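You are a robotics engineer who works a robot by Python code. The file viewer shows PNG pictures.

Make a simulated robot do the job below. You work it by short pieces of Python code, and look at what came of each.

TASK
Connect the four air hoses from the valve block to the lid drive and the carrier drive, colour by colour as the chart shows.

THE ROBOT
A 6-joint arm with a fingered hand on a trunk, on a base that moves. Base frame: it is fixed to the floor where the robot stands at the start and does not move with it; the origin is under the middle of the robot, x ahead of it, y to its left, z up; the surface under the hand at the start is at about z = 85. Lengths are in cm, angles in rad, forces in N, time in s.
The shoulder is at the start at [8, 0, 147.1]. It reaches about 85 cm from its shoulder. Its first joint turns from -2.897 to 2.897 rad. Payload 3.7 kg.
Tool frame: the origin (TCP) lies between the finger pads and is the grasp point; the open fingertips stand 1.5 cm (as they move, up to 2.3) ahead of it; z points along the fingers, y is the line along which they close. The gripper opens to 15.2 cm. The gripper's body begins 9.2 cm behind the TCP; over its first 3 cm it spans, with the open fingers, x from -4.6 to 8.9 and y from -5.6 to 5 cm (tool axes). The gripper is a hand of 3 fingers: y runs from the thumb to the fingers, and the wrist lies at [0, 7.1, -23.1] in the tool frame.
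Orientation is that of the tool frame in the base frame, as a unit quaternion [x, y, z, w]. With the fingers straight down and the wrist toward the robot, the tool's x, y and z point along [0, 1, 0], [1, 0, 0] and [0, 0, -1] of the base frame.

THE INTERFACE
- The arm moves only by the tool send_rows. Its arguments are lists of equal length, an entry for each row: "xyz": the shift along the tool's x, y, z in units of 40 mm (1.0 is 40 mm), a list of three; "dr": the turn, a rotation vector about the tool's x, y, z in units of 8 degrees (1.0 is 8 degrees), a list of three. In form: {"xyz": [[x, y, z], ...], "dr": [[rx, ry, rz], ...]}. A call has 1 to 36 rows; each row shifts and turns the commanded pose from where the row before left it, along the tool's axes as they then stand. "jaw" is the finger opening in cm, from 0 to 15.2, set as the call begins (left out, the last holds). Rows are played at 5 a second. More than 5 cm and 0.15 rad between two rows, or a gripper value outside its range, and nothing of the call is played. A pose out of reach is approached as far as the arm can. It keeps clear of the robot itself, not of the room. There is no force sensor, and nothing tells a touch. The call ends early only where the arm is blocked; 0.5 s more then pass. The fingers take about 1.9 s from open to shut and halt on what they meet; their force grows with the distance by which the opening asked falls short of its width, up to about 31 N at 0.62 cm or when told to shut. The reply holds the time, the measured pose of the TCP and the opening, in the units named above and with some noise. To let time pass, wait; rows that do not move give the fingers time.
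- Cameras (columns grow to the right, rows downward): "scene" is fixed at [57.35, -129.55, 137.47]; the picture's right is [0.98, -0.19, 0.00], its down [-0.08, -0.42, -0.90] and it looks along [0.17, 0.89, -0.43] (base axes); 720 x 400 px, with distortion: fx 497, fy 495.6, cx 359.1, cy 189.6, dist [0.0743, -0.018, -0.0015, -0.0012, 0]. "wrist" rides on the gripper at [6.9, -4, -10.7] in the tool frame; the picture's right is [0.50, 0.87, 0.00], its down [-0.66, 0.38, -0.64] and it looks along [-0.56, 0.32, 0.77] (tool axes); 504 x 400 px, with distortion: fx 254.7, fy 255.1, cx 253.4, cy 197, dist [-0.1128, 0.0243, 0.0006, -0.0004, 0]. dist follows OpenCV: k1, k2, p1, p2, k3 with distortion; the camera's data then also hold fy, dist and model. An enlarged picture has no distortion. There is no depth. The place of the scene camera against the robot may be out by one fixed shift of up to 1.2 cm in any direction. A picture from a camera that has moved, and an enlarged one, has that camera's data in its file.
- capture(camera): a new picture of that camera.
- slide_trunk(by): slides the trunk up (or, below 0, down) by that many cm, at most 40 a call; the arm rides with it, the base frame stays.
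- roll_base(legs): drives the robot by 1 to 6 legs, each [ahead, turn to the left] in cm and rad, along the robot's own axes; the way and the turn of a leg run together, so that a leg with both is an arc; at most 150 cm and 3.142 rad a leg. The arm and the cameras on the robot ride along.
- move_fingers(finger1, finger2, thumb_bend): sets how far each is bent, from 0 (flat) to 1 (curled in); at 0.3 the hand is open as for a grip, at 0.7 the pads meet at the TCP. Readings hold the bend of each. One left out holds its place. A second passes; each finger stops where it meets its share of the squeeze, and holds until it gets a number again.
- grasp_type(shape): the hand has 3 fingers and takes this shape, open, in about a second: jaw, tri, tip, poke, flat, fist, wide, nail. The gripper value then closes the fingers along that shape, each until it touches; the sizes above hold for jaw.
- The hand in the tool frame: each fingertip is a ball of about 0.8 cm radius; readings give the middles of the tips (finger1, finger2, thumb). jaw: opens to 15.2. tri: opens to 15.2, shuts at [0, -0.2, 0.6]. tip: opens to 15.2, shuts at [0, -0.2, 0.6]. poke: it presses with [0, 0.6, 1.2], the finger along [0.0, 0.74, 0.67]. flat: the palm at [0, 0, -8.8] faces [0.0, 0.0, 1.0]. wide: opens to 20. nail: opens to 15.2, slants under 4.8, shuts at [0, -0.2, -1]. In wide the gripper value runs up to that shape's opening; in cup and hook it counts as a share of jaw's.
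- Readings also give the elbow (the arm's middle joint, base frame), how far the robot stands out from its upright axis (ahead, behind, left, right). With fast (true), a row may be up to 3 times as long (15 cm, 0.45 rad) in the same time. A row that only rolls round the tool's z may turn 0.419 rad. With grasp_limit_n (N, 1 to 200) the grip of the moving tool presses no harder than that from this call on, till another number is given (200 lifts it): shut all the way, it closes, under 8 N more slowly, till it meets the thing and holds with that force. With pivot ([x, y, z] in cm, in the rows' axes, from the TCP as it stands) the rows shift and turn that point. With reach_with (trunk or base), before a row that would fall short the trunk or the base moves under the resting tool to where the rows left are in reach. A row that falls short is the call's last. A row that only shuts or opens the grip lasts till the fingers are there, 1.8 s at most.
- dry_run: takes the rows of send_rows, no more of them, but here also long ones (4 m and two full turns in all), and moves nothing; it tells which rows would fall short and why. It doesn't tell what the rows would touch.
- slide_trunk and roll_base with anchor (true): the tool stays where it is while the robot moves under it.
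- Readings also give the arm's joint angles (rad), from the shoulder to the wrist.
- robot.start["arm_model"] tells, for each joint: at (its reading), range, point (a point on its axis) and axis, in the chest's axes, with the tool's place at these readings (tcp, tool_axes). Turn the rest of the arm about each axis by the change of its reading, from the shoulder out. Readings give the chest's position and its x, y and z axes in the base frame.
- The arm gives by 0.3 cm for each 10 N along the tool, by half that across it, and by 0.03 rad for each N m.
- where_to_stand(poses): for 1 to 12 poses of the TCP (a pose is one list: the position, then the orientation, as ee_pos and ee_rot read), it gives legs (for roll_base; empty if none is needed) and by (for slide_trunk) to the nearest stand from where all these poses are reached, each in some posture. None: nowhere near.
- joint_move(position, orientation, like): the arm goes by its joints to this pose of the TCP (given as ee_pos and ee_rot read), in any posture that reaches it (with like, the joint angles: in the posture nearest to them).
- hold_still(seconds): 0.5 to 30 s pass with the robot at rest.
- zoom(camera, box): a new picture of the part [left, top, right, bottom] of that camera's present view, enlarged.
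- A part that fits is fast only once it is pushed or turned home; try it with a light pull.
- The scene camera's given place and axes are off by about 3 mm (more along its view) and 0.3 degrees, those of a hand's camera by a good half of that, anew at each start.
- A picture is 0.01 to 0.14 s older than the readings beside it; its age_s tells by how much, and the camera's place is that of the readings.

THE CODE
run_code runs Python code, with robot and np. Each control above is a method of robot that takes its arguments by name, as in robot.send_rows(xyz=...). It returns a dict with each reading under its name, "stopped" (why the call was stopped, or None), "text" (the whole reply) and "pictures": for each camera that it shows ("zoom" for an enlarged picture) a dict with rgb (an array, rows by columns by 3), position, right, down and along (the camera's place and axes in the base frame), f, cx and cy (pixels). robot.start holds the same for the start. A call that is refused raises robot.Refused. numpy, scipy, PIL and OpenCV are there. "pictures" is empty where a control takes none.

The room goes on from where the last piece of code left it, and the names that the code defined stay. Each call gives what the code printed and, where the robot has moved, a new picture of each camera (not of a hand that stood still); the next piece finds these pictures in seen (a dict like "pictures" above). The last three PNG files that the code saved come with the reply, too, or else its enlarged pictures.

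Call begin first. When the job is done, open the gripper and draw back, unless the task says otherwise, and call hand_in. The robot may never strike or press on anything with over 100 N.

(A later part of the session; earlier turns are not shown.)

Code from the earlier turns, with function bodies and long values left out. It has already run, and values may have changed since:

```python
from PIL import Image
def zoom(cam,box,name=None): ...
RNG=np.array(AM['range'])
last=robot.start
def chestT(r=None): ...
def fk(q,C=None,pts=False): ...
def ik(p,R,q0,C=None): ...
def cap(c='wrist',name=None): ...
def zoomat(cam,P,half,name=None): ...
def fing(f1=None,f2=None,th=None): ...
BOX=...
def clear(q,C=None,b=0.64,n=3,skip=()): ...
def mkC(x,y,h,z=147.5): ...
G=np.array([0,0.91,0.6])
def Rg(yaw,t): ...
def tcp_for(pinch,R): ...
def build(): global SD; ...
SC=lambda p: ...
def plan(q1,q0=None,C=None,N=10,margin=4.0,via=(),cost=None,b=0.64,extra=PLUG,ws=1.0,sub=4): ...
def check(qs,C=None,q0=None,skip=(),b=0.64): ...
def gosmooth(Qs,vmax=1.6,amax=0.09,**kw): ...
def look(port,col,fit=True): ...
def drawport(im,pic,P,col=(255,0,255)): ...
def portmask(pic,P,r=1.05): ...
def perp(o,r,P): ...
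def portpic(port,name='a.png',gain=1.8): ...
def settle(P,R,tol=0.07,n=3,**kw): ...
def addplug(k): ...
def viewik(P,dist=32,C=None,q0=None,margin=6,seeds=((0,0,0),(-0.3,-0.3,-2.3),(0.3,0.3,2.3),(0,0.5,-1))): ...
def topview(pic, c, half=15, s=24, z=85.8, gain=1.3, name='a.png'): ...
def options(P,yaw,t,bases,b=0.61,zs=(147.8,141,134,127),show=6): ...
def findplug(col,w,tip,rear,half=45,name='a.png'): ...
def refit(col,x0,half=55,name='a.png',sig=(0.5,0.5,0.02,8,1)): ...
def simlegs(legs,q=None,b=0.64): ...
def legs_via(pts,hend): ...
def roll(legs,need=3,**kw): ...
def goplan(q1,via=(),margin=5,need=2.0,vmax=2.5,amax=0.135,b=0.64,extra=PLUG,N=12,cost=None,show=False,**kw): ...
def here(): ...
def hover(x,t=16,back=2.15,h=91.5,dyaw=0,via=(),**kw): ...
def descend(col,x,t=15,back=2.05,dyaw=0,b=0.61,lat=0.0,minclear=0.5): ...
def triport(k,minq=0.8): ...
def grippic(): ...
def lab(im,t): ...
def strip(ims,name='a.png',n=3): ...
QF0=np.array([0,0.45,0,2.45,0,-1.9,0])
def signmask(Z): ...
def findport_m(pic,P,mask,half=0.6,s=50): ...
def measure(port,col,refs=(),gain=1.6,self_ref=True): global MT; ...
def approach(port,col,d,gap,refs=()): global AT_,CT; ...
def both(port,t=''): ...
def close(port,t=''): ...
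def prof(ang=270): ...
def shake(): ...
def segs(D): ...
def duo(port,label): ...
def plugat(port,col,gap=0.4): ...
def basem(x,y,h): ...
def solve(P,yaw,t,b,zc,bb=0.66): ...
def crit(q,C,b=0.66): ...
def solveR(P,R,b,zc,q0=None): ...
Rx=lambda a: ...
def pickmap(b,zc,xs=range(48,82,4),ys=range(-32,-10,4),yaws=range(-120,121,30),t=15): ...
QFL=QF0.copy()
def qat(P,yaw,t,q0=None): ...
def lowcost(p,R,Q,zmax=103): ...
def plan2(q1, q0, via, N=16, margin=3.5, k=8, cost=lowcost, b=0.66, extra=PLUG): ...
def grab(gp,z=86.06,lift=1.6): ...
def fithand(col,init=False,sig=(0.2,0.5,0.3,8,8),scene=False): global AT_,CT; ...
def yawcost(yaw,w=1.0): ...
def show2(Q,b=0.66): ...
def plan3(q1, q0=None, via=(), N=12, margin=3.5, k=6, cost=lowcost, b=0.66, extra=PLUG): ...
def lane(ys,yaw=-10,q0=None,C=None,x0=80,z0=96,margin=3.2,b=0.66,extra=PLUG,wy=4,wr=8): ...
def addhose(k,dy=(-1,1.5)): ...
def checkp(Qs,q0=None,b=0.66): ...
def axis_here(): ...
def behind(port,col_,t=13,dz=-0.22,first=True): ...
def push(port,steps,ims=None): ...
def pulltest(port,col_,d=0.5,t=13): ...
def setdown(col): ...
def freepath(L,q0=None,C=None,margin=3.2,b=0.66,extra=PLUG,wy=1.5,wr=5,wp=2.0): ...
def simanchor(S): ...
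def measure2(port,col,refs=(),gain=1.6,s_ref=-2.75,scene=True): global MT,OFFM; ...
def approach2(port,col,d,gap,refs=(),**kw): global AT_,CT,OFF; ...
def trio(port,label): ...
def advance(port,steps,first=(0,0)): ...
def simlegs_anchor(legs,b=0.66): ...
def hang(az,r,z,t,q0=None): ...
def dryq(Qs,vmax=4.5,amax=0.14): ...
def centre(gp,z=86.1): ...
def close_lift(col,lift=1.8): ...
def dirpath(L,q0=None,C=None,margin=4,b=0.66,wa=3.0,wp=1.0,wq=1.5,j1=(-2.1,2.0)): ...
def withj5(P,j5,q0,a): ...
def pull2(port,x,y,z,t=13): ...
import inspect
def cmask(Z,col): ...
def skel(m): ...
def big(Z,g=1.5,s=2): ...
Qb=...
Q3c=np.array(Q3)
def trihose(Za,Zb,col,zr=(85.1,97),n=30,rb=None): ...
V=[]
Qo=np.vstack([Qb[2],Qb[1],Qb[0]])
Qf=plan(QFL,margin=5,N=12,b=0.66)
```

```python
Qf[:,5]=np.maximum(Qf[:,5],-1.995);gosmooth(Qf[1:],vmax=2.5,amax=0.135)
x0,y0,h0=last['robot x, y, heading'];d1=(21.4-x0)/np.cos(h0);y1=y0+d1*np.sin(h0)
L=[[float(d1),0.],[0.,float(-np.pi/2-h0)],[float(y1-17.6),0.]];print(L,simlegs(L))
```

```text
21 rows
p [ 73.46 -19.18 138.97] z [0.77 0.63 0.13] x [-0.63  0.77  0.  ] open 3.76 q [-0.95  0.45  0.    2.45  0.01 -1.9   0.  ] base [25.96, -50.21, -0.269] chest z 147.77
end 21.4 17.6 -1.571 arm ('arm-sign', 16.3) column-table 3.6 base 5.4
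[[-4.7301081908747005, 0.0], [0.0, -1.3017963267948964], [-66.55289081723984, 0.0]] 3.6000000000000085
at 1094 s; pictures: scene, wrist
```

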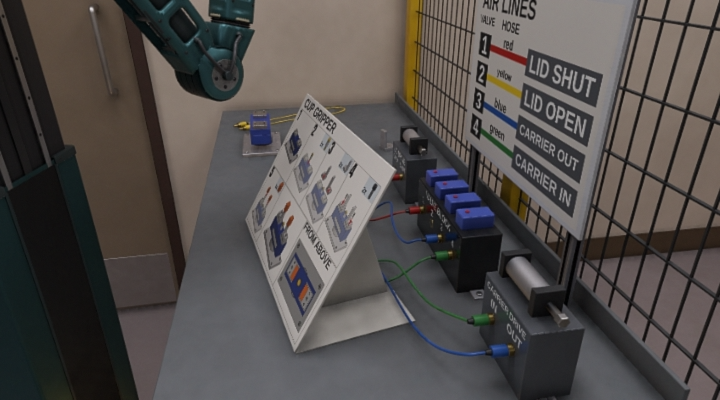

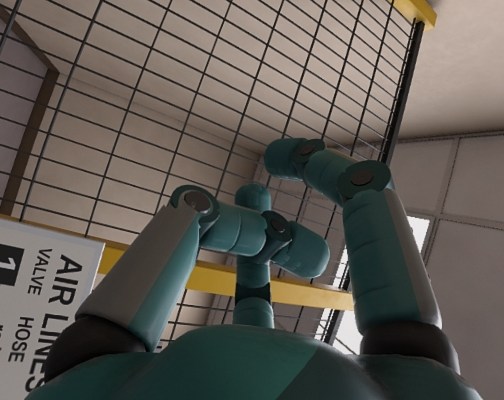

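```python
roll(L[:2],need=2)
x0,y0,h0=last['robot x, y, heading']
def back_to(x1,y1):
    x0,y0,h0=last['robot x, y, heading'];a=np.arctan2(y0-y1,x0-x1);d=np.hypot(x1-x0,y1-y0);L=[]
    if abs(a-h0)>0.004:L.append([0.,float(a-h0)])
    return L+[[-float(d),0.]]
L2=back_to(21.3,-10);print(L2);roll(L2,need=2)
L2=back_to(21.3,17.6);print(L2);roll(L2,need=2)
```

```text
end 21.4 -49.0 -1.571 arm ('arm-sign', 16.3) column-table 3.6 base 11.6
p [ 63.32 -86.21 139.05] z [ 0.81 -0.57  0.13] x [0.57 0.82 0.  ] open 3.76 q [-0.94  0.45  0.    2.45  0.01 -1.9   0.  ] base [21.43, -48.25, -1.566] chest z 147.74
[[-38.25022091439473, 0.0]]
end 21.2 -10.0 -1.566 arm ('hand-sign', 20.9) column-table 3.6 base 15.6
p [ 63.23 -48.36 139.06] z [ 0.81 -0.57  0.13] x [0.57 0.82 0.  ] open 3.76 q [-0.94  0.45  0.    2.45  0.01 -1.9   0.  ] base [20.92, -10.56, -1.561] chest z 147.72
[[0.0, -0.023289825976270828], [-28.16256380374486, 0.0]]
end 21.3 17.6 -1.584 arm ('hand-sign', 20.8) column-table 3.3 base 5.4
p [ 62.72 -20.47 139.06] z [ 0.8  -0.59  0.13] x [0.59 0.81 0.  ] open 3.76 q [-0.94  0.45  0.    2.45  0.01 -1.9   0.  ] base [21.64, 18.04, -1.585] chest z 147.75
at 1104 s; pictures: scene, wrist
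```

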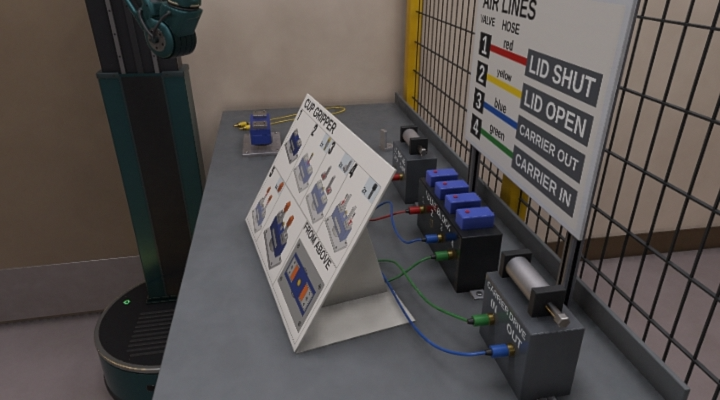

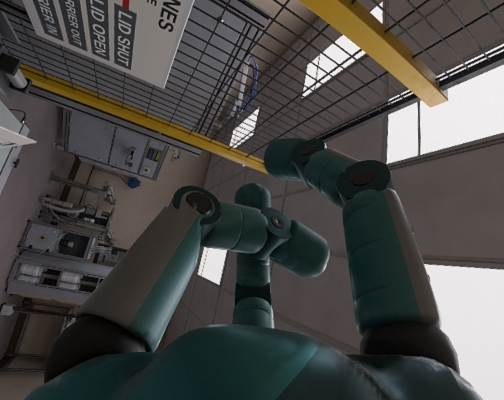

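```python
for h in (-1.585,-1.35,-1.15,-0.9):
    print('heading',h,round(basem(21.64,18.04,h),1))
    for P in ((47.9,32.9,86.1),(49.8,29.4,86.1)):
        for zc in (147.8,141):
            C=mkC(21.64,18.04,h,zc);R=Rg(207,15);sh=C[:3,:3]@[8,0,0]+C[:3,3];hd=np.arctan2(P[1]-sh[1],P[0]-sh[0])-h
            for j7 in (-2.5,2.5):
                q,e=ik(tcp_for(P,R),R,[-hd,0.3,0,1.3,0,-1.3,j7],C)
                if e<0.1:print('  ',P,zc,q,round(e,2),clear(q,C,0.61,2,('table',)))
print(RNG)
Z=SC(zoomat('scene',np.array([62,36,86.]),40));Image.fromarray(big(Z,1.3,1.5)).save('a.png')
```

```text
heading -1.585 3.0
   (47.9, 32.9, 86.1) 147.8 [-2.29  0.17  0.    1.37 -0.11 -1.12 -2.88] 0.0 [('hand-fixp', 6.1), ('hand-fix', 6.6)]
   (47.9, 32.9, 86.1) 141 [-2.29  0.16  0.    1.64 -0.1  -1.38 -2.91] 0.0 [('hand-fixp', 6.1), ('hand-fix', 6.6)]
   (49.8, 29.4, 86.1) 147.8 [-2.18  0.15  0.    1.4  -0.06 -1.12 -3.  ] 0.02 [('hand-fixp', 2.8), ('hand-fix', 3.1)]
heading -1.35 4.8
   (47.9, 32.9, 86.1) 147.8 [-2.09  0.12  0.    1.44 -0.12 -1.14 -2.85] 0.0 [('hand-fixp', 6.1), ('hand-fix', 6.6)]
   (47.9, 32.9, 86.1) 141 [-2.09  0.12  0.    1.7  -0.11 -1.4  -2.88] 0.0 [('hand-fixp', 6.1), ('hand-fix', 6.6)]
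   (49.8, 29.4, 86.1) 147.8 [-1.97  0.1   0.    1.47 -0.07 -1.13 -2.98] 0.0 [('hand-fixp', 2.8), ('hand-fix', 3.1)]
   (49.8, 29.4, 86.1) 141 [-1.97  0.1   0.    1.73 -0.06 -1.39 -2.99] 0.0 [('hand-fixp', 2.8), ('hand-fix', 3.1)]
heading -1.15 5.0
   (47.9, 32.9, 86.1) 147.8 [-1.91  0.08  0.    1.49 -0.13 -1.15 -2.83] 0.0 [('hand-fixp', 6.1), ('hand-fix', 6.6)]
   (47.9, 32.9, 86.1) 141 [-1.91  0.08  0.    1.75 -0.12 -1.41 -2.86] 0.0 [('hand-fixp', 6.1), ('hand-fix', 6.6)]
   (49.8, 29.4, 86.1) 147.8 [-1.79  0.05  0.    1.52 -0.08 -1.15 -2.96] 0.0 [('hand-fixp', 2.8), ('hand-fix', 3.1)]
   (49.8, 29.4, 86.1) 141 [-1.79  0.05  0.    1.78 -0.07 -1.4  -2.98] 0.0 [('hand-fixp', 2.8), ('hand-fix', 3.1)]
heading -0.9 5.0
   (47.9, 32.9, 86.1) 147.8 [-1.67  0.02  0.    1.56 -0.14 -1.17 -2.81] 0.0 [('hand-fixp', 6.1), ('hand-fix', 6.6)]
   (47.9, 32.9, 86.1) 141 [-1.67  0.02  0.    1.82 -0.13 -1.42 -2.85] 0.0 [('hand-fixp', 6.1), ('hand-fix', 6.6)]
   (49.8, 29.4, 86.1) 147.8 [-1.54 -0.01  0.    1.59 -0.08 -1.16 -2.95] 0.0 [('hand-fixp', 2.8), ('hand-fix', 3.1)]
   (49.8, 29.4, 86.1) 141 [-1.54 -0.    0.    1.85 -0.07 -1.41 -2.97] 0.0 [('hand-fixp', 2.8), ('hand-fix', 3.1)]
[[-2.86  2.86]
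 [-1.15  2.16]
 [ 0.    0.  ]
 [ 0.03  2.57]
 [-2.86  2.86]
 [-2.01  0.96]
 [-3.    3.  ]]
at 1104 s; pictures: a.png
```

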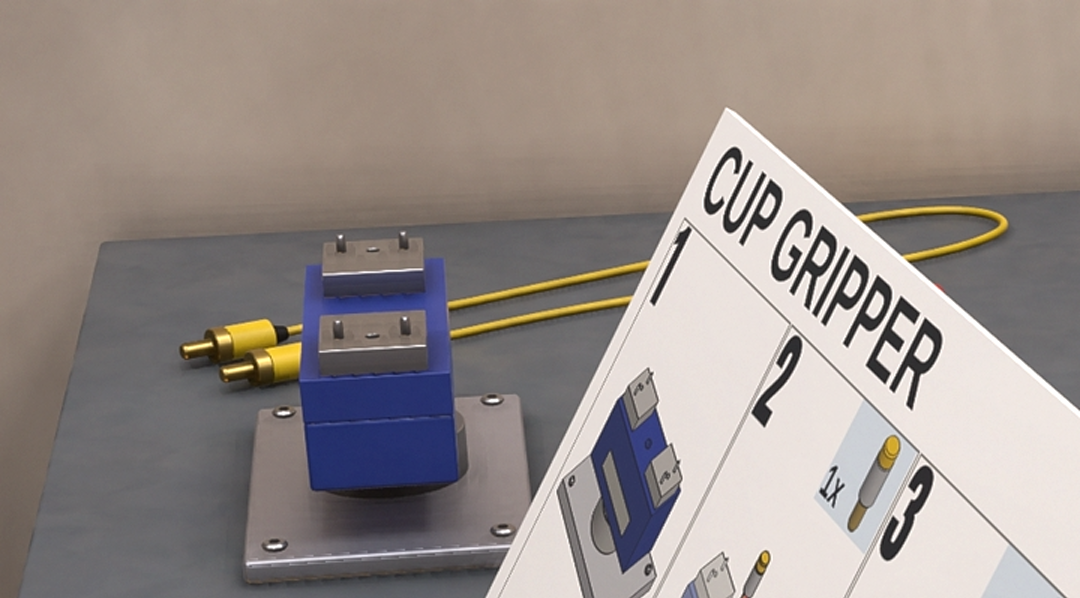

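```python
roll([[0.,float(-1.15-last['robot x, y, heading'][2])]],need=2)
qh=qat((48.5,32.5,97),207,15,[-1.91,0.08,0,1.8,-0.13,-1.4,-2.83])
Qf=plan(qh,margin=6,N=14,b=0.66);m=check(Qf[1:],b=0.66);show2(Qf[::2])
```

```text
end 21.6 18.0 -1.15 arm ('arm-fix', 17.4) column-table 3.6 base 5.0
p [ 74.95  -0.2  139.  ] z [ 0.97 -0.2   0.13] x [0.2  0.98 0.  ] open 3.76 q [-0.94  0.45  0.    2.45  0.01 -1.9   0.  ] base [21.45, 17.6, -1.156] chest z 147.84
q [-1.9   0.11  0.    1.87 -0.12 -1.56 -2.89] err 0.0 [('hand-fix', 7.9), ('hand-fixp', 12.8), ('hand-wall', 15.2)]
min clear [('hand-fix', 7.9), ('hand-table', 11.2), ('hand-fixp', 12.8), ('hand-wall', 15.2), ('arm-wall', 16.1)]
[-0.94  0.45  0.    2.45  0.01 -1.9   0.  ] [ 75.4  -0.3 140.1] yaw/pitch -13 82 roll 0.0 [('arm-fix', 17.4), ('arm-lever', 24.5)]
[-1.07  0.4   0.    2.38 -0.01 -1.86 -0.39] [ 77.5   9.7 135.5] yaw/pitch 59 68 roll -0.3 [('arm-fix', 17.1), ('arm-lever', 25.8)]
[-1.2   0.36  0.    2.3  -0.02 -1.81 -0.77] [ 76.6  19.4 129.5] yaw/pitch 81 49 roll -0.53 [('arm-fix', 17.0), ('hand-fix', 25.2)]
[-1.33  0.31  0.    2.22 -0.04 -1.76 -1.16] [ 72.9  27.6 122.8] yaw/pitch 100 33 roll -0.65 [('arm-fix', 17.2), ('hand-fix', 20.8)]
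[-1.46  0.27  0.    2.14 -0.06 -1.72 -1.54] [ 67.2  33.2 115.8] yaw/pitch 120 18 roll -0.64 [('hand-fix', 17.2), ('arm-fix', 17.6)]
[-1.58  0.22  0.    2.06 -0.07 -1.67 -1.93] [ 60.6  35.8 109.2] yaw/pitch 142 7 roll -0.52 [('hand-fix', 14.4), ('hand-wall', 16.4)]
[-1.71  0.18  0.    1.99 -0.09 -1.63 -2.31] [ 54.6  35.7 103.5] yaw/pitch 167 0 roll -0.33 [('hand-fix', 12.2), ('hand-wall', 15.5)]
[-1.84  0.13  0.    1.91 -0.11 -1.58 -2.7 ] [50.  33.8 98.9] yaw/pitch -167 -1 roll -0.11 [('hand-fix', 9.2), ('hand-fixp', 14.9)]
at 1106 s; pictures: scene, wrist
```

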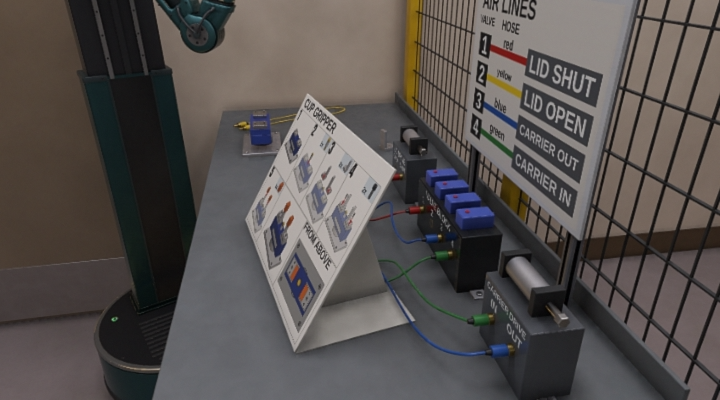

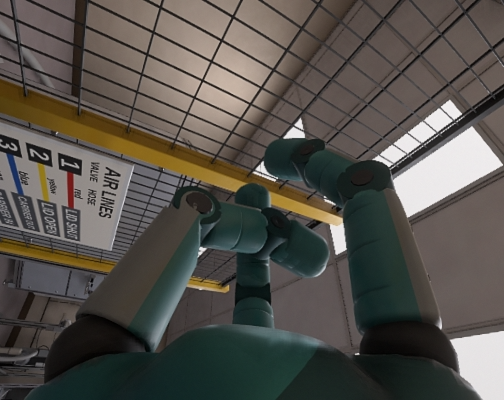

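```python
gosmooth(Qf[1:10],vmax=2.5,amax=0.135);W1=cap('wrist');topview(W1,(65,35),half=24,s=18,z=85.3,name='b.png')
gosmooth(Qf[10:],vmax=2.5,amax=0.135);fing(0.61,0.61,None);W2=cap('wrist');topview(W2,(55,34),half=14,s=28,z=85.7,name='c.png')
```

```text
26 rows
p [ 64.54  33.91 112.37] z [ 0.17  0.69 -0.7 ] x [-0.68 -0.43 -0.59] open 3.76 q [-1.52  0.25  0.    2.1  -0.06 -1.69 -1.74] base [21.45, 17.6, -1.156] chest z 147.84
18 rows
p [49.29 33.14 97.16] z [-0.23 -0.12 -0.97] x [ 0.45 -0.89  0.  ] open 3.78 q [-1.91  0.11  0.    1.86 -0.12 -1.56 -2.88] base [21.45, 17.6, -1.156] chest z 147.84
[0.61, 0.61, 1.0] [[2.2, 1.29, 0.64], [-2.2, 1.28, 0.61], [0.03, 2.85, -3.86]] 3.86
at 1116 s; pictures: scene, wrist, b.png, c.png
```

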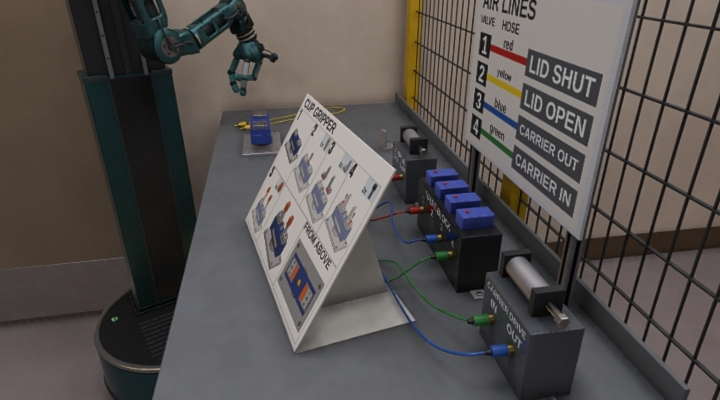

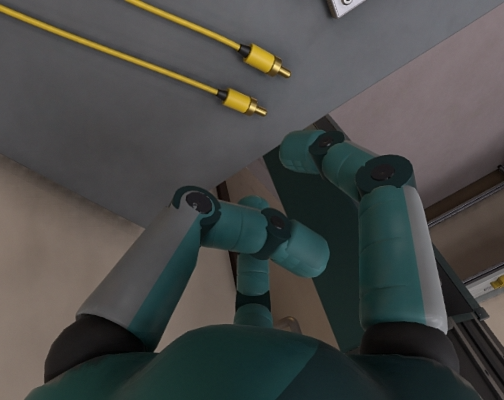

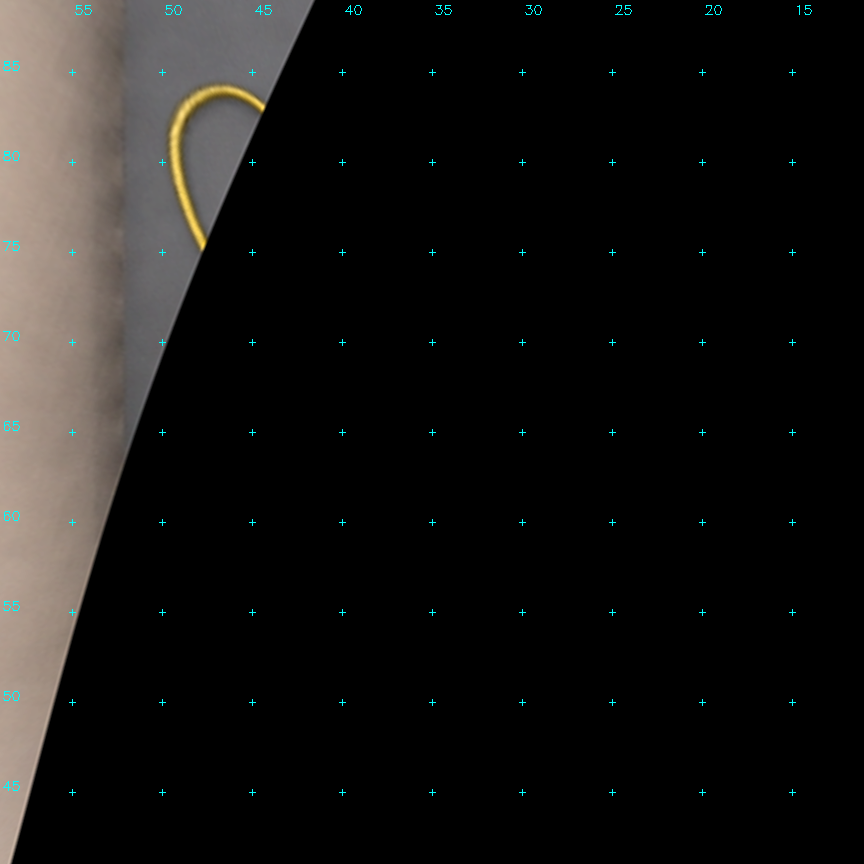

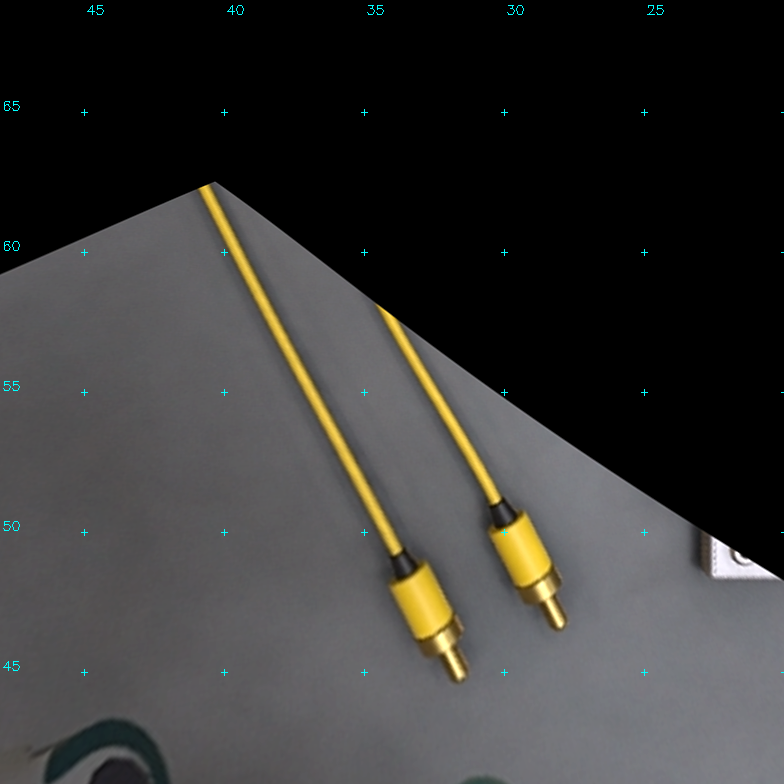

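```python
xa=refit('yellow',np.array([46.1,32.2,85.73,205,0]),28,'a.png');xb=refit('yellow',np.array([48.0,28.6,85.73,205,0]),28,'b.png')
Image.fromarray(np.hstack([np.array(Image.open('a.png')),np.array(Image.open('b.png'))])).save('a.png');import os;os.remove('b.png')
```

```text
plug [ 46.17  32.16  85.92 207.76   1.71] 474
plug [ 48.01  28.65  85.96 207.57   1.65] 683
at 1116 s; pictures: a.png
```

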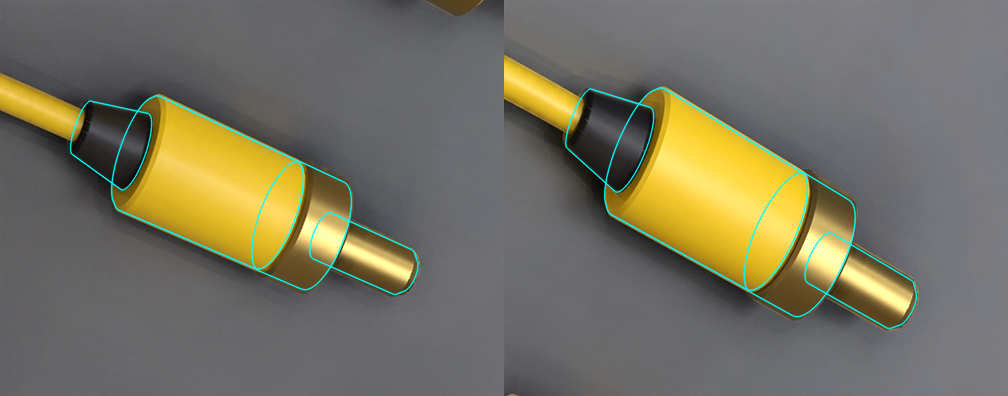

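```python
qhov=np.array(last['joint angles'])
qv=qat((66,37,108),205,8,qhov)
goplan(qv,b=0.61);W3=cap('wrist');topview(W3,(68,36),half=18,s=22,z=85.3,name='b.png')
```

```text
q [-1.74  0.6   0.    1.52 -0.09 -1.57 -3.  ] err 0.33 [('hand-wall', 11.5), ('arm-wall', 12.5), ('hand-fix', 19.6)]
min clear [('hand-fix', 7.7), ('hand-wall', 11.5), ('arm-wall', 12.5), ('hand-fixp', 12.9), ('arm-fix', 16.8)]
15 rows
p [ 66.77  37.51 108.26] z [-0.13 -0.05 -0.99] x [ 0.41 -0.91 -0.  ] open 3.87 q [-1.74  0.6   0.    1.52 -0.08 -1.57 -3.  ] base [21.45, 17.6, -1.156] chest z 147.84
at 1120 s; pictures: scene, wrist, b.png
```

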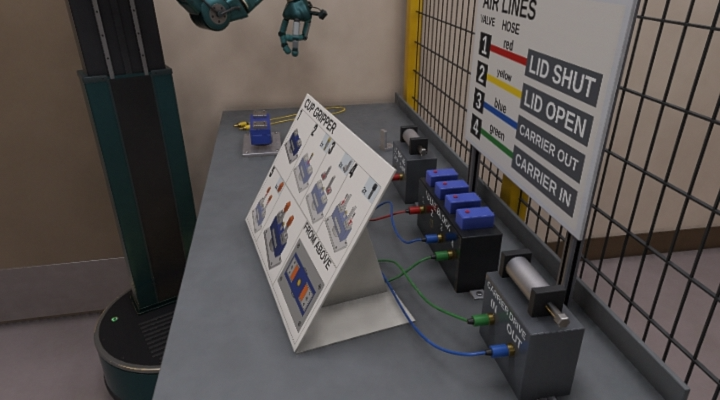

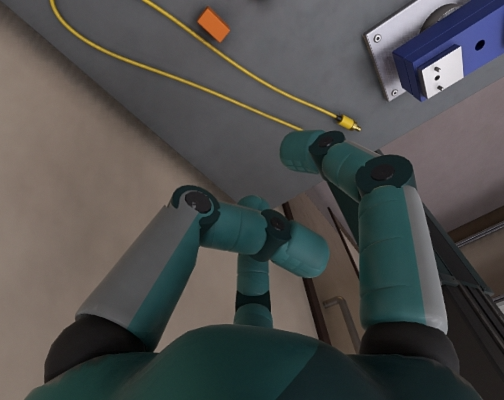

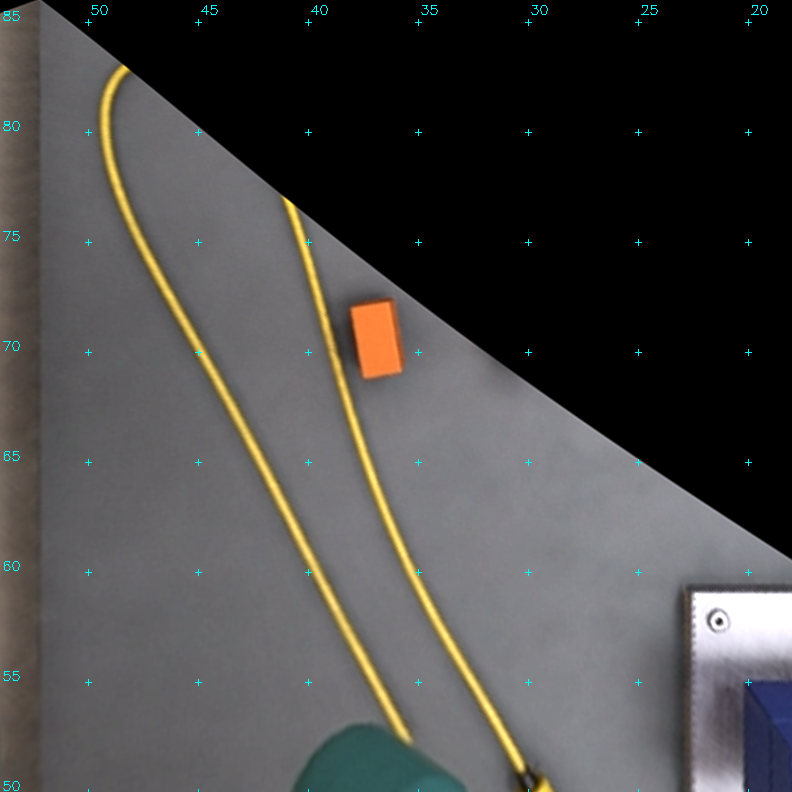

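```python
def showC(Q,C,b=0.66):
    for q in Q:
        T=fk(q,C);a=T[:3,:3]@np.array([0,0.966,0.259]);print(q,(T[:3,3]+T[:3,:3]@G).round(1),'yaw/pitch',round(np.degrees(np.arctan2(a[1],a[0]))),round(np.degrees(np.arcsin(a[2]))),'z',T[:3,2].round(2),clear(q,C,b,1,('table',)))
Cl=mkC(21.4,17.6,-np.pi/2,147.8)
for n in ['QL','QU','Ql','QB','QA','Qe','Q','K']:
    A=globals()[n];print(n,A.shape)
    if len(A)<30:showC(A,Cl)
```

```text
QL (13, 7)
[-1.04  0.61  0.    1.04  0.12 -1.91  0.41] [ 65.7 -18.2  96.5] yaw/pitch -53 9 z [ 0.25 -0.32 -0.91] [('hand-lever', 1.6)]
[-0.98  0.65  0.    0.98  0.22 -1.92  0.64] [ 63.1 -19.6  96.2] yaw/pitch -68 4 z [ 0.12 -0.3  -0.95] [('hand-lever', 2.3)]
[-0.89  0.63  0.    1.    0.28 -1.97  0.71] [ 59.6 -21.5  95.9] yaw/pitch -76 0 z [ 0.06 -0.25 -0.97] [('hand-lever', 4.1)]
[-0.81  0.62  0.    1.02  0.25 -1.98  0.63] [ 56.7 -24.6  95.7] yaw/pitch -77 1 z [ 0.06 -0.26 -0.96] [('hand-sign', 6.0)]
[-0.74  0.61  0.    0.95  0.25 -1.98  0.57] [ 53.6 -25.2  93.7] yaw/pitch -77 -3 z [ 0.04 -0.2  -0.98] [('hand-sign', 6.0)]
[-0.7   0.58  0.    1.02  0.26 -1.98  0.74] [ 51.1 -26.8  94.2] yaw/pitch -88 -1 z [-0.04 -0.24 -0.97] [('hand-sign', 4.8)]
[-0.7   0.37  0.    1.43  0.13 -1.98  0.67] [ 48.3 -28.   96.2] yaw/pitch -86 13 z [ 0.02 -0.46 -0.89] [('hand-sign', 6.3)]
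[-0.65  0.37  0.    1.45  0.11 -1.98  0.68] [ 45.7 -29.6  96.3] yaw/pitch -89 14 z [-0.02 -0.48 -0.88] [('hand-sign', 7.6)]
[-0.6   0.36  0.    1.49  0.05 -1.98  0.64] [ 43.4 -31.7  97.4] yaw/pitch -90 17 z [-0.05 -0.53 -0.85] [('hand-sign', 9.5)]
[-0.55  0.36  0.    1.48  0.02 -1.98  0.63] [ 40.8 -33.2  97.6] yaw/pitch -92 18 z [-0.09 -0.54 -0.84] [('hand-sign', 11.3)]
[-0.5   0.37  0.    1.47 -0.01 -1.98  0.61] [ 38.2 -34.6  97.7] yaw/pitch -94 18 z [-0.13 -0.54 -0.83] [('hand-sign', 11.8)]
[-0.45  0.38  0.    1.45 -0.04 -1.98  0.57] [ 36.  -35.8  97.7] yaw/pitch -95 18 z [-0.16 -0.54 -0.83] [('hand-sign', 12.6)]
[-0.42  0.39  0.    1.42 -0.07 -1.98  0.53] [ 34.1 -36.8  97.7] yaw/pitch -94 18 z [-0.19 -0.53 -0.82] [('hand-sign', 13.5)]
QU (6, 7)
[-1.33  0.26  0.    1.42  0.11 -1.98  0.34] [61.3 -1.2 91.1] yaw/pitch -32 7 z [ 0.32 -0.19 -0.93] [('hand-fix', 1.2)]
[-1.36  0.25  0.    1.55  0.18 -1.98  0.73] [61.6 -1.6 94.1] yaw/pitch -51 10 z [ 0.28 -0.33 -0.9 ] [('hand-wbox', 2.0)]
[-1.38  0.27  0.    1.61  0.17 -1.98  0.96] [62.2 -3.  97.1] yaw/pitch -63 15 z [ 0.24 -0.43 -0.87] [('hand-lever', 1.9)]
[-1.35  0.35  0.    1.58  0.14 -1.98  1.1 ] [63.3 -6.3 99.6] yaw/pitch -73 17 z [ 0.16 -0.5  -0.85] [('hand-lever', -1.6)]
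[-1.24  0.43  0.    1.48  0.13 -1.98  1.03] [ 64.1 -11.5 100.6] yaw/pitch -75 17 z [ 0.14 -0.51 -0.85] [('hand-lever', 0.6)]
[-1.11  0.52  0.    1.32  0.17 -1.96  0.98] [ 63.9 -16.6 100.1] yaw/pitch -79 14 z [ 0.1  -0.47 -0.88] [('hand-lever', 2.5)]
Ql (6, 7)
[-1.84  1.3   0.    1.61  1.68 -1.97 -0.36] [ 50.7  42.2 168.6] yaw/pitch -120 83 z [-0.49  0.81  0.32] [('hand-wall', 10.3)]
[-1.74  1.25  0.    1.58  1.53 -1.97 -0.31] [ 59.7  40.7 165.1] yaw/pitch -38 87 z [-0.22  0.93  0.3 ] [('hand-wall', 12.2)]
[-1.7   1.05  0.    1.89  1.2  -1.97 -0.11] [ 65.7  38.7 158.1] yaw/pitch 10 84 z [0.21 0.95 0.22] [('hand-wall', 14.2)]
[-1.74  0.88  0.    2.1   0.8  -1.97  0.03] [ 70.7  35.7 152.1] yaw/pitch -5 81 z [0.59 0.79 0.18] [('hand-wall', 16.7)]
[-1.81  0.77  0.    2.14  0.4  -1.97  0.05] [ 75.2  32.2 146.1] yaw/pitch 0 77 z [0.83 0.56 0.08] [('hand-wall', 19.7)]
[-1.9   0.61  0.    2.11 -0.01 -1.73  0.01] [ 78.7  28.6 141.1] yaw/pitch 18 82 z [0.94 0.31 0.12] [('hand-wall', 19.8)]
QB (7, 7)
[-1.61  1.37  0.    0.5   0.08 -1.97 -1.89] [ 74.9  23.5 128. ] yaw/pitch 110 31 z [-0.33  0.65 -0.69] [('arm-fence', 20.7)]
[-1.46  1.32  0.    0.5   0.84 -1.97 -1.88] [ 73.3  24.6 137.8] yaw/pitch 142 67 z [-0.37  0.92 -0.08] [('arm-fence', 21.1)]
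[-1.45  1.07  0.    1.04  1.54 -1.97 -1.32] [ 69.   25.6 150. ] yaw/pitch -124 72 z [-0.34  0.84  0.43] [('arm-fence', 25.4)]
[-1.47  1.21  0.    1.28  1.69 -1.97 -0.89] [ 64.8  27.1 162. ] yaw/pitch -122 74 z [-0.35  0.84  0.42] [('hand-wall', 25.7)]
[-1.46  1.51  0.    1.23  1.64 -1.97 -0.67] [ 63.3  28.  174. ] yaw/pitch -148 76 z [-0.26  0.91  0.33] [('hand-wall', 24.9)]
[-1.44  1.75  0.    1.15  1.49 -1.81 -0.58] [ 63.8  28.  186. ] yaw/pitch -155 69 z [-0.07  0.91  0.4 ] [('hand-wall', 25.0)]
[-1.47  1.98  0.    1.    1.25 -1.56 -0.48] [ 64.7  27.5 199. ] yaw/pitch -151 61 z [0.14 0.8  0.58] [('hand-wall', 25.1)]
QA (2, 7)
[-1.84  1.3   0.    1.61  1.68 -1.97 -0.36] [ 50.7  42.2 168.6] yaw/pitch -120 83 z [-0.49  0.81  0.32] [('hand-wall', 10.3)]
[-1.74  1.25  0.    1.58  1.53 -1.97 -0.31] [ 59.7  40.7 165.1] yaw/pitch -38 87 z [-0.22  0.93  0.3 ] [('hand-wall', 12.2)]
Qe (5, 7)
[-0.55  0.38  0.    1.41  0.11 -1.99  0.51] [ 43.5 -31.8  95.9] yaw/pitch -86 12 z [ 0.03 -0.45 -0.89] [('hand-sign', 8.9)]
[-0.45  0.41  0.    1.33  0.08 -2.    0.28] [ 40.9 -33.3  94.6] yaw/pitch -79 9 z [ 0.08 -0.41 -0.91] [('hand-sign', 10.6)]
[-0.37  0.46  0.    1.21  0.02 -2.    0.06] [ 38.2 -34.6  93.5] yaw/pitch -72 6 z [ 0.11 -0.34 -0.93] [('hand-sign', 12.5)]
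[-0.31  0.52  0.    1.09 -0.04 -1.99 -0.1 ] [ 35.9 -35.7  92.9] yaw/pitch -67 3 z [ 0.12 -0.28 -0.95] [('hand-sign', 14.3)]
[-0.27  0.61  0.    0.89 -0.08 -1.95 -0.19] [ 34.  -36.7  92.1] yaw/pitch -64 -1 z [ 0.11 -0.22 -0.97] [('hand-sign', 15.7)]
Q (14, 7)
[-0.95  0.45  0.    2.45  0.   -1.9  -0.  ] [ 63.3 -20.6 140. ] yaw/pitch -35 82 z [ 0.81 -0.58  0.12] [('arm-fix', 21.6)]
[-0.99  0.46  0.    2.35 -0.06 -1.91 -0.14] [ 66.3 -19.8 136.9] yaw/pitch -3 74 z [ 0.86 -0.51  0.02] [('arm-fix', 21.2)]
[-1.03  0.47  0.    2.25 -0.12 -1.92 -0.29] [ 68.9 -18.7 133.4] yaw/pitch 9 65 z [ 0.89 -0.44 -0.09] [('arm-fix', 20.9)]
[-1.08  0.48  0.    2.15 -0.17 -1.92 -0.43] [ 71.1 -17.2 129.7] yaw/pitch 16 56 z [ 0.9  -0.37 -0.21] [('hand-sign', 19.5)]
[-1.12  0.49  0.    2.05 -0.23 -1.93 -0.57] [ 72.7 -15.4 125.8] yaw/pitch 21 46 z [ 0.89 -0.29 -0.34] [('hand-sign', 18.3)]
[-1.16  0.5   0.    1.95 -0.29 -1.94 -0.72] [ 73.8 -13.4 121.8] yaw/pitch 26 37 z [ 0.85 -0.21 -0.48] [('hand-lever', 16.9)]
[-1.2   0.51  0.    1.85 -0.35 -1.94 -0.86] [ 74.1 -11.2 117.9] yaw/pitch 31 27 z [ 0.79 -0.13 -0.6 ] [('hand-lever', 14.9)]
[-1.25  0.53  0.    1.75 -0.4  -1.95 -1.  ] [ 73.8  -9.  114.1] yaw/pitch 37 19 z [ 0.69 -0.06 -0.72] [('hand-lever', 10.9)]
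[-1.29  0.54  0.    1.66 -0.46 -1.96 -1.14] [ 72.8  -6.8 110.6] yaw/pitch 43 10 z [ 0.56  0.01 -0.83] [('hand-lever', 7.5)]
[-1.33  0.55  0.    1.56 -0.52 -1.96 -1.28] [ 71.3  -4.7 107.4] yaw/pitch 50 3 z [ 0.41  0.05 -0.91] [('hand-lever', 4.5)]
[-1.37  0.56  0.    1.46 -0.58 -1.97 -1.43] [ 69.2  -3.  104.7] yaw/pitch 58 -4 z [ 0.24  0.08 -0.97] [('hand-lever', 2.5)]
[-1.4   0.56  0.    1.35 -0.67 -1.97 -1.54] [ 66.5  -2.9 102.3] yaw/pitch 64 -11 z [ 0.07  0.05 -1.  ] [('hand-lever', 0.6)]
[-1.41  0.57  0.    1.24 -0.77 -1.97 -1.64] [ 63.4  -3.6 100.6] yaw/pitch 70 -17 z [-0.11 -0.   -0.99] [('hand-lever', -0.3)]
[-1.43  0.58  0.    1.13 -0.87 -1.97 -1.74] [60.3 -4.4 99.5] yaw/pitch 77 -23 z [-0.28 -0.06 -0.96] [('hand-lever', -0.6)]
K (3, 7)
[-0.65  0.36  0.    1.45  0.11 -1.98  0.67] [ 45.8 -29.6  96.2] yaw/pitch -89 14 z [-0.01 -0.48 -0.88] [('hand-sign', 7.5)]
[-0.5   0.5   0.    1.22  0.13 -1.99  0.55] [ 42.4 -34.3  95.8] yaw/pitch -90 8 z [-0.03 -0.4  -0.92] [('hand-sign', 9.6)]
[-0.27  0.61  0.    0.94 -0.08 -1.98 -0.2 ] [ 34.3 -37.3  93.5] yaw/pitch -64 0 z [ 0.11 -0.23 -0.97] [('hand-sign', 16.2)]
at 1120 s; pictures: none, as the robot has not moved
```

```python
BOX['wall']=((-100,110),(52.3,60),(0,250));build()
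q0=qat((47.7,33,88),209,15,qhov)
WP=[((49,33.6,92),205,5),((52,35,98),200,15),((58,37.5,105),190,25),((64,40,112),175,35),((70,41.5,120),160,45),((73,42,128),150,58),((70,41,138),150,72),((63,38.5,149),180,82),((56,35,160),210,82),((51.5,32,170),220,80),((51,32,181),220,75),((51,33,192),220,70)]
QY=dirpath(WP,q0=q0,margin=5);showC(QY,chestT());checkp(QY,q0=q0)
```

```text
q [-1.93  0.07  0.    1.57 -0.12 -1.22 -2.85] err 0.0 [('hand-fix', 7.2), ('hand-fixp', 7.7), ('arm-fix', 11.9)]
[-1.89  0.15  0.    1.62 -0.09 -1.4  -2.84] [49.  33.6 92. ] yaw/pitch -155 3 z [-0.29 -0.12 -0.95] [('hand-fix', 7.8)]
[-1.81  0.34  0.    1.56 -0.02 -1.64 -2.82] [52. 35. 98.] yaw/pitch -160 10 z [-0.42 -0.09 -0.9 ] [('hand-fix', 10.4)]
[-1.68  0.59  0.    1.36  0.11 -1.76 -2.69] [ 58.   37.5 105. ] yaw/pitch -170 17 z [-0.55  0.09 -0.83] [('hand-wall', 10.9)]
[-1.54  0.79  0.    1.14  0.32 -1.76 -2.41] [ 64.  40. 112.] yaw/pitch 174 27 z [-0.6   0.43 -0.68] [('hand-wall', 9.9)]
[-1.42  0.93  0.    1.    0.52 -1.73 -2.09] [ 70.   41.5 120. ] yaw/pitch 160 39 z [-0.5   0.73 -0.47] [('hand-wall', 9.0)]
[-1.36  1.04  0.    0.89  0.7  -1.78 -1.83] [ 73.  42. 128.] yaw/pitch 152 54 z [-0.43  0.87 -0.25] [('hand-wall', 8.8)]
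[-1.33  1.16  0.    0.8   0.97 -1.97 -1.7 ] [ 70.1  41.  138. ] yaw/pitch 166 69 z [-0.56  0.83 -0.01] [('hand-wall', 9.7)]
[-1.31  1.    0.    1.28  1.49 -1.97 -1.34] [ 63.1  38.6 149. ] yaw/pitch -134 67 z [-0.61  0.72  0.32] [('hand-wall', 12.2)]
[-1.28  1.07  0.    1.6   1.8  -1.97 -0.85] [ 56.1  35.  160. ] yaw/pitch -122 67 z [-0.64  0.67  0.38] [('hand-wall', 15.7)]
[-1.22  1.31  0.    1.64  1.99 -1.97 -0.5 ] [ 51.5  32.  170. ] yaw/pitch -124 72 z [-0.65  0.68  0.34] [('hand-wall', 18.6)]
[-1.17  1.6   0.    1.51  1.94 -1.9  -0.34] [ 51.  32. 181.] yaw/pitch -132 72 z [-0.53  0.78  0.35] [('hand-wall', 18.8)]
[-1.15  1.85  0.    1.36  1.76 -1.78 -0.24] [ 51.  33. 192.] yaw/pitch -133 69 z [-0.34  0.84  0.43] [('hand-wall', 18.2)]
plug min 2.3 min clear [('hand-fix', 7.5), ('hand-fixp', 8.4), ('hand-wall', 8.8), ('arm-wall', 12.1), ('arm-fix', 12.8)]
at 1120 s; pictures: none, as the robot has not moved
```

```python
q1=qat((47.8,33,93),210,15,qhov);goplan(q1,b=0.61,vmax=2,amax=0.1)
xa=refit('yellow',xa,40,None)
xa,gp=descend('yellow',xa,t=15,back=1.75,dyaw=3,b=0.622)
```

```text
q [-1.93  0.08  0.    1.75 -0.11 -1.41 -2.9 ] err 0.0 [('hand-fix', 7.4), ('hand-fixp', 10.3), ('hand-wall', 12.8)]
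min clear [('hand-fix', 6.8), ('hand-wall', 9.7), ('hand-fixp', 9.7), ('arm-wall', 10.7), ('arm-fix', 15.2)]
19 rows
p [48.78 33.5  93.27] z [-0.23 -0.13 -0.96] x [ 0.5  -0.87  0.  ] open 3.88 q [-1.93  0.08  0.    1.75 -0.11 -1.41 -2.9 ] base [21.45, 17.6, -1.156] chest z 147.84
plug [ 46.2   32.17  85.9  207.79   1.73] 484
[0.62, 0.62, 1.0] [[2.01, 1.2, 0.7], [-2.04, 1.23, 0.55], [0.02, 2.95, -3.97]] 3.81
cart: worst ('hand-fix', 6.9) ikerr 0.0 q [-1.93  0.07  0.    1.57 -0.11 -1.22 -2.89]
  pinch [47.58 32.99 87.99] ang err [-0.08  0.23 -0.14]
  settled [47.81 33.08 88.15]
plug [ 46.44  32.14  85.84 207.14   0.84] 551
pinch [47.75 32.87 86.25] want [48.   32.94 85.84] off [0.25 0.08]
at 1129 s; pictures: scene, wrist, a.png
```

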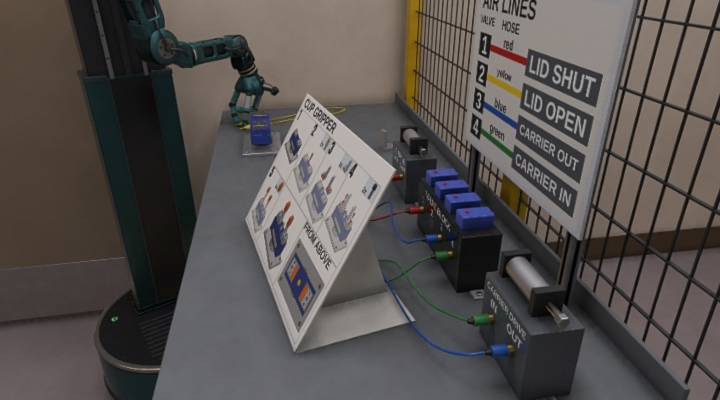

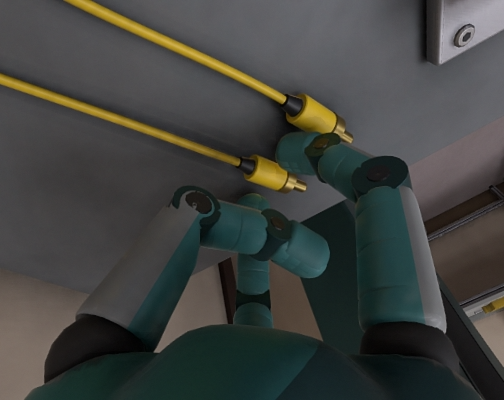

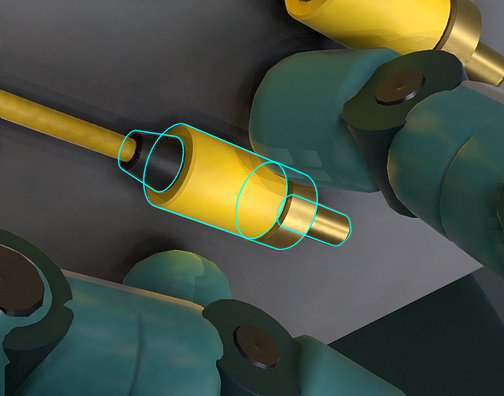

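```python
centre(gp,86.08);strip([lab(grippic(),'centred')],'a.png')
```

```text
[47.91 33.01 86.09]
[0.64, 0.64, 1.0] [[1.69, 1.0, 0.67], [-1.63, 1.05, 0.59], [0.02, 3.02, -3.92]] 3.78
[0.64, 0.65, 1.0] [[1.69, 1.0, 0.67], [-1.49, 0.91, 0.58], [0.0, 2.93, -3.92]] 3.77
[0.65, 0.65, 1.0] [[1.6, 0.91, 0.72], [-1.49, 0.91, 0.58], [-0.02, 3.02, -3.92]] 3.76
at 1132 s; pictures: scene, wrist, a.png
```

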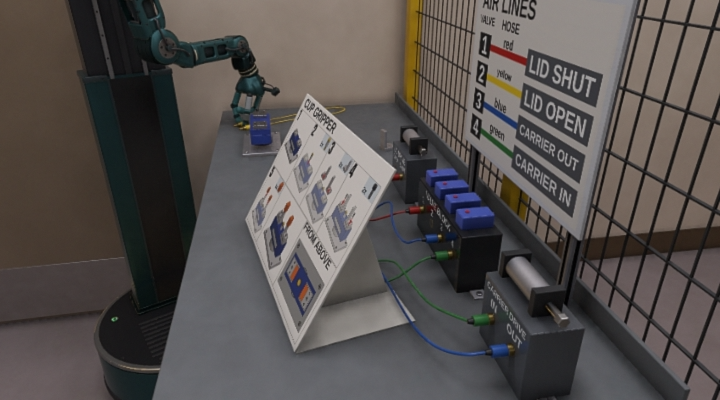

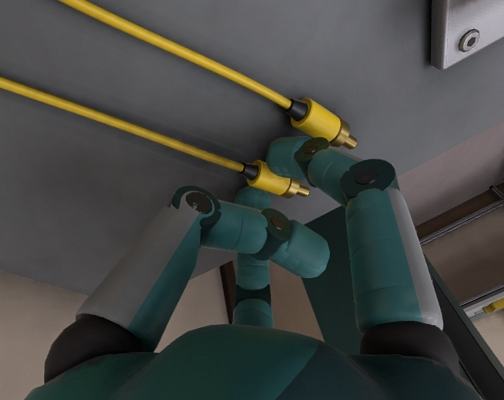

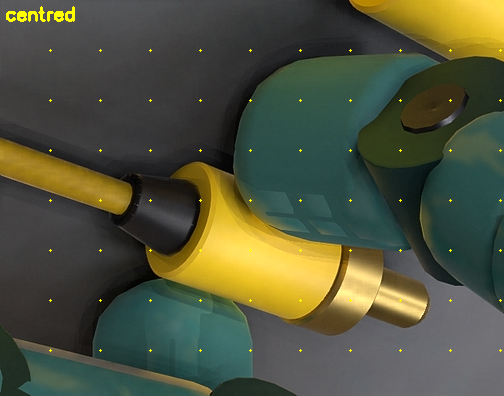

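```python
x=close_lift('yellow')
```

```text
[0.67, 0.67, 1.0] [[1.16, 0.66, 0.71], [-1.28, 0.7, 0.69], [0.0, 3.04, -4.07]] 3.78
[[1.16, 0.66, 0.71], [-1.28, 0.7, 0.69], [0.0, 3.04, -4.07]] [48.02 33.07 87.99]
[[1.16, 0.66, 0.71], [-1.28, 0.7, 0.69], [0.0, 3.04, -4.07]]
in hand [-0.3   2.38  1.57 90.86 12.83] 722
tips [[1.16, 0.66, 0.71], [-1.28, 0.7, 0.69]]
at 1136 s; pictures: scene, wrist, b.png, a.png
```

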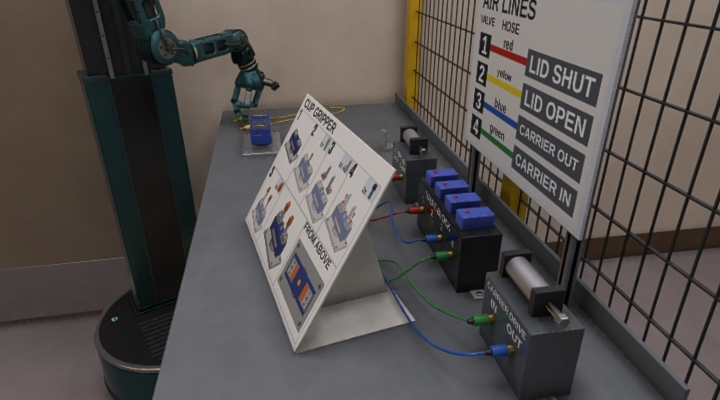

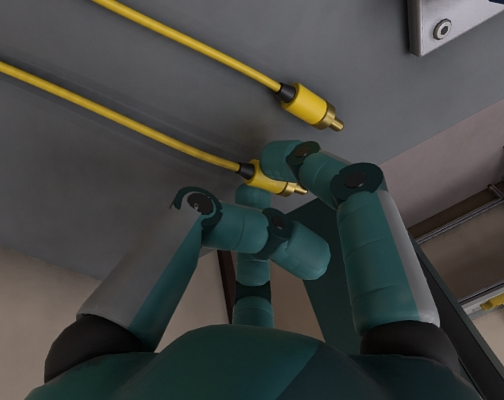

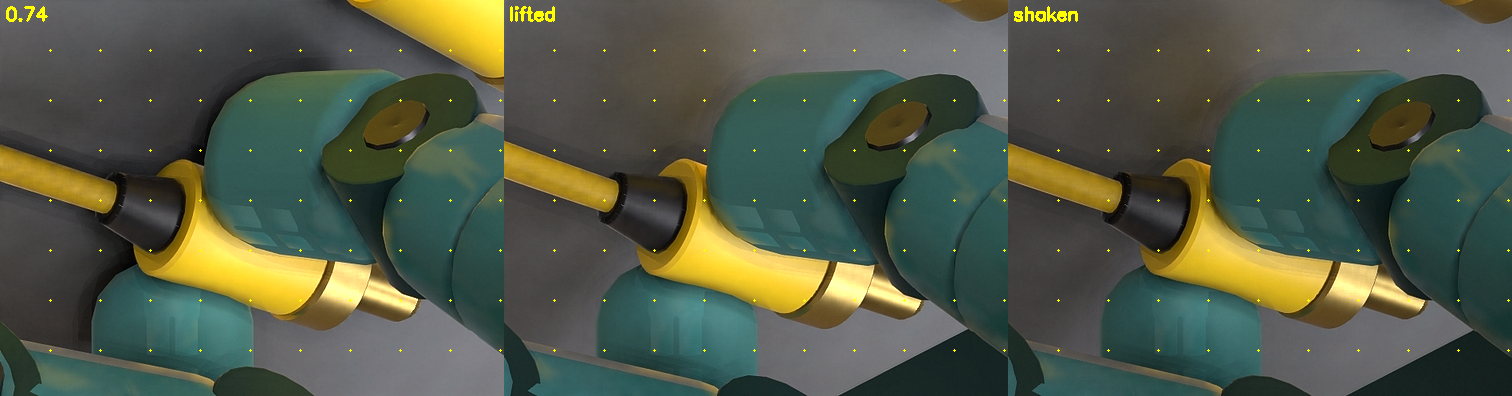

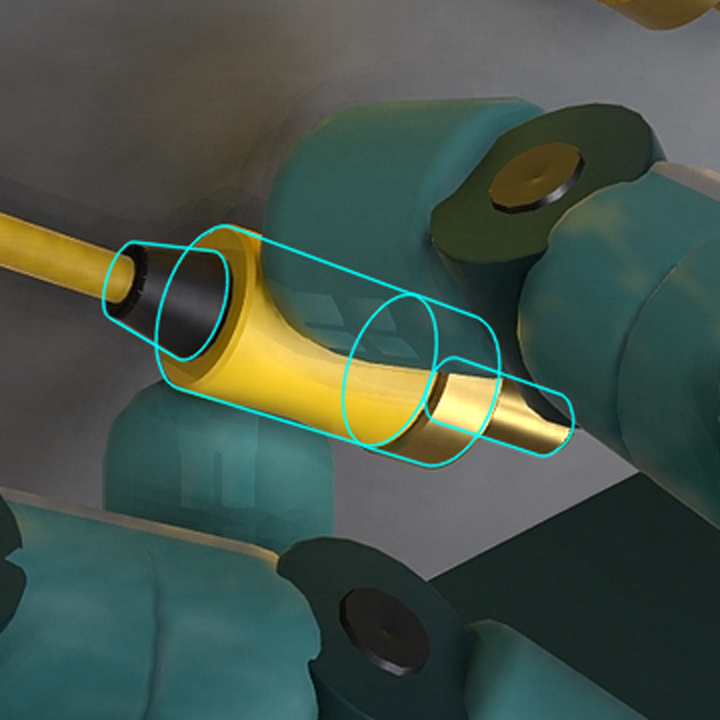

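```python
gosmooth(QY[:6],vmax=1.6,amax=0.08);print(last['fingertips'])
Z=SC(zoomat('scene',np.array([66,40,104.]),85));Image.fromarray(big(Z,1.2,1.4)).save('a.png');strip([lab(grippic(),'z128')],'b.png')
```

```text
36 rows
p [ 73.71  41.64 127.22] z [-0.43  0.87 -0.25] x [-0.79 -0.49 -0.35] open 3.84 q [-1.36  1.04  0.    0.89  0.7  -1.77 -1.83] base [21.45, 17.6, -1.156] chest z 147.75
[[1.16, 0.66, 0.71], [-1.19, 0.78, 0.72], [0.0, 3.0, -4.03]]
at 1144 s; pictures: scene, wrist, a.png, b.png
```

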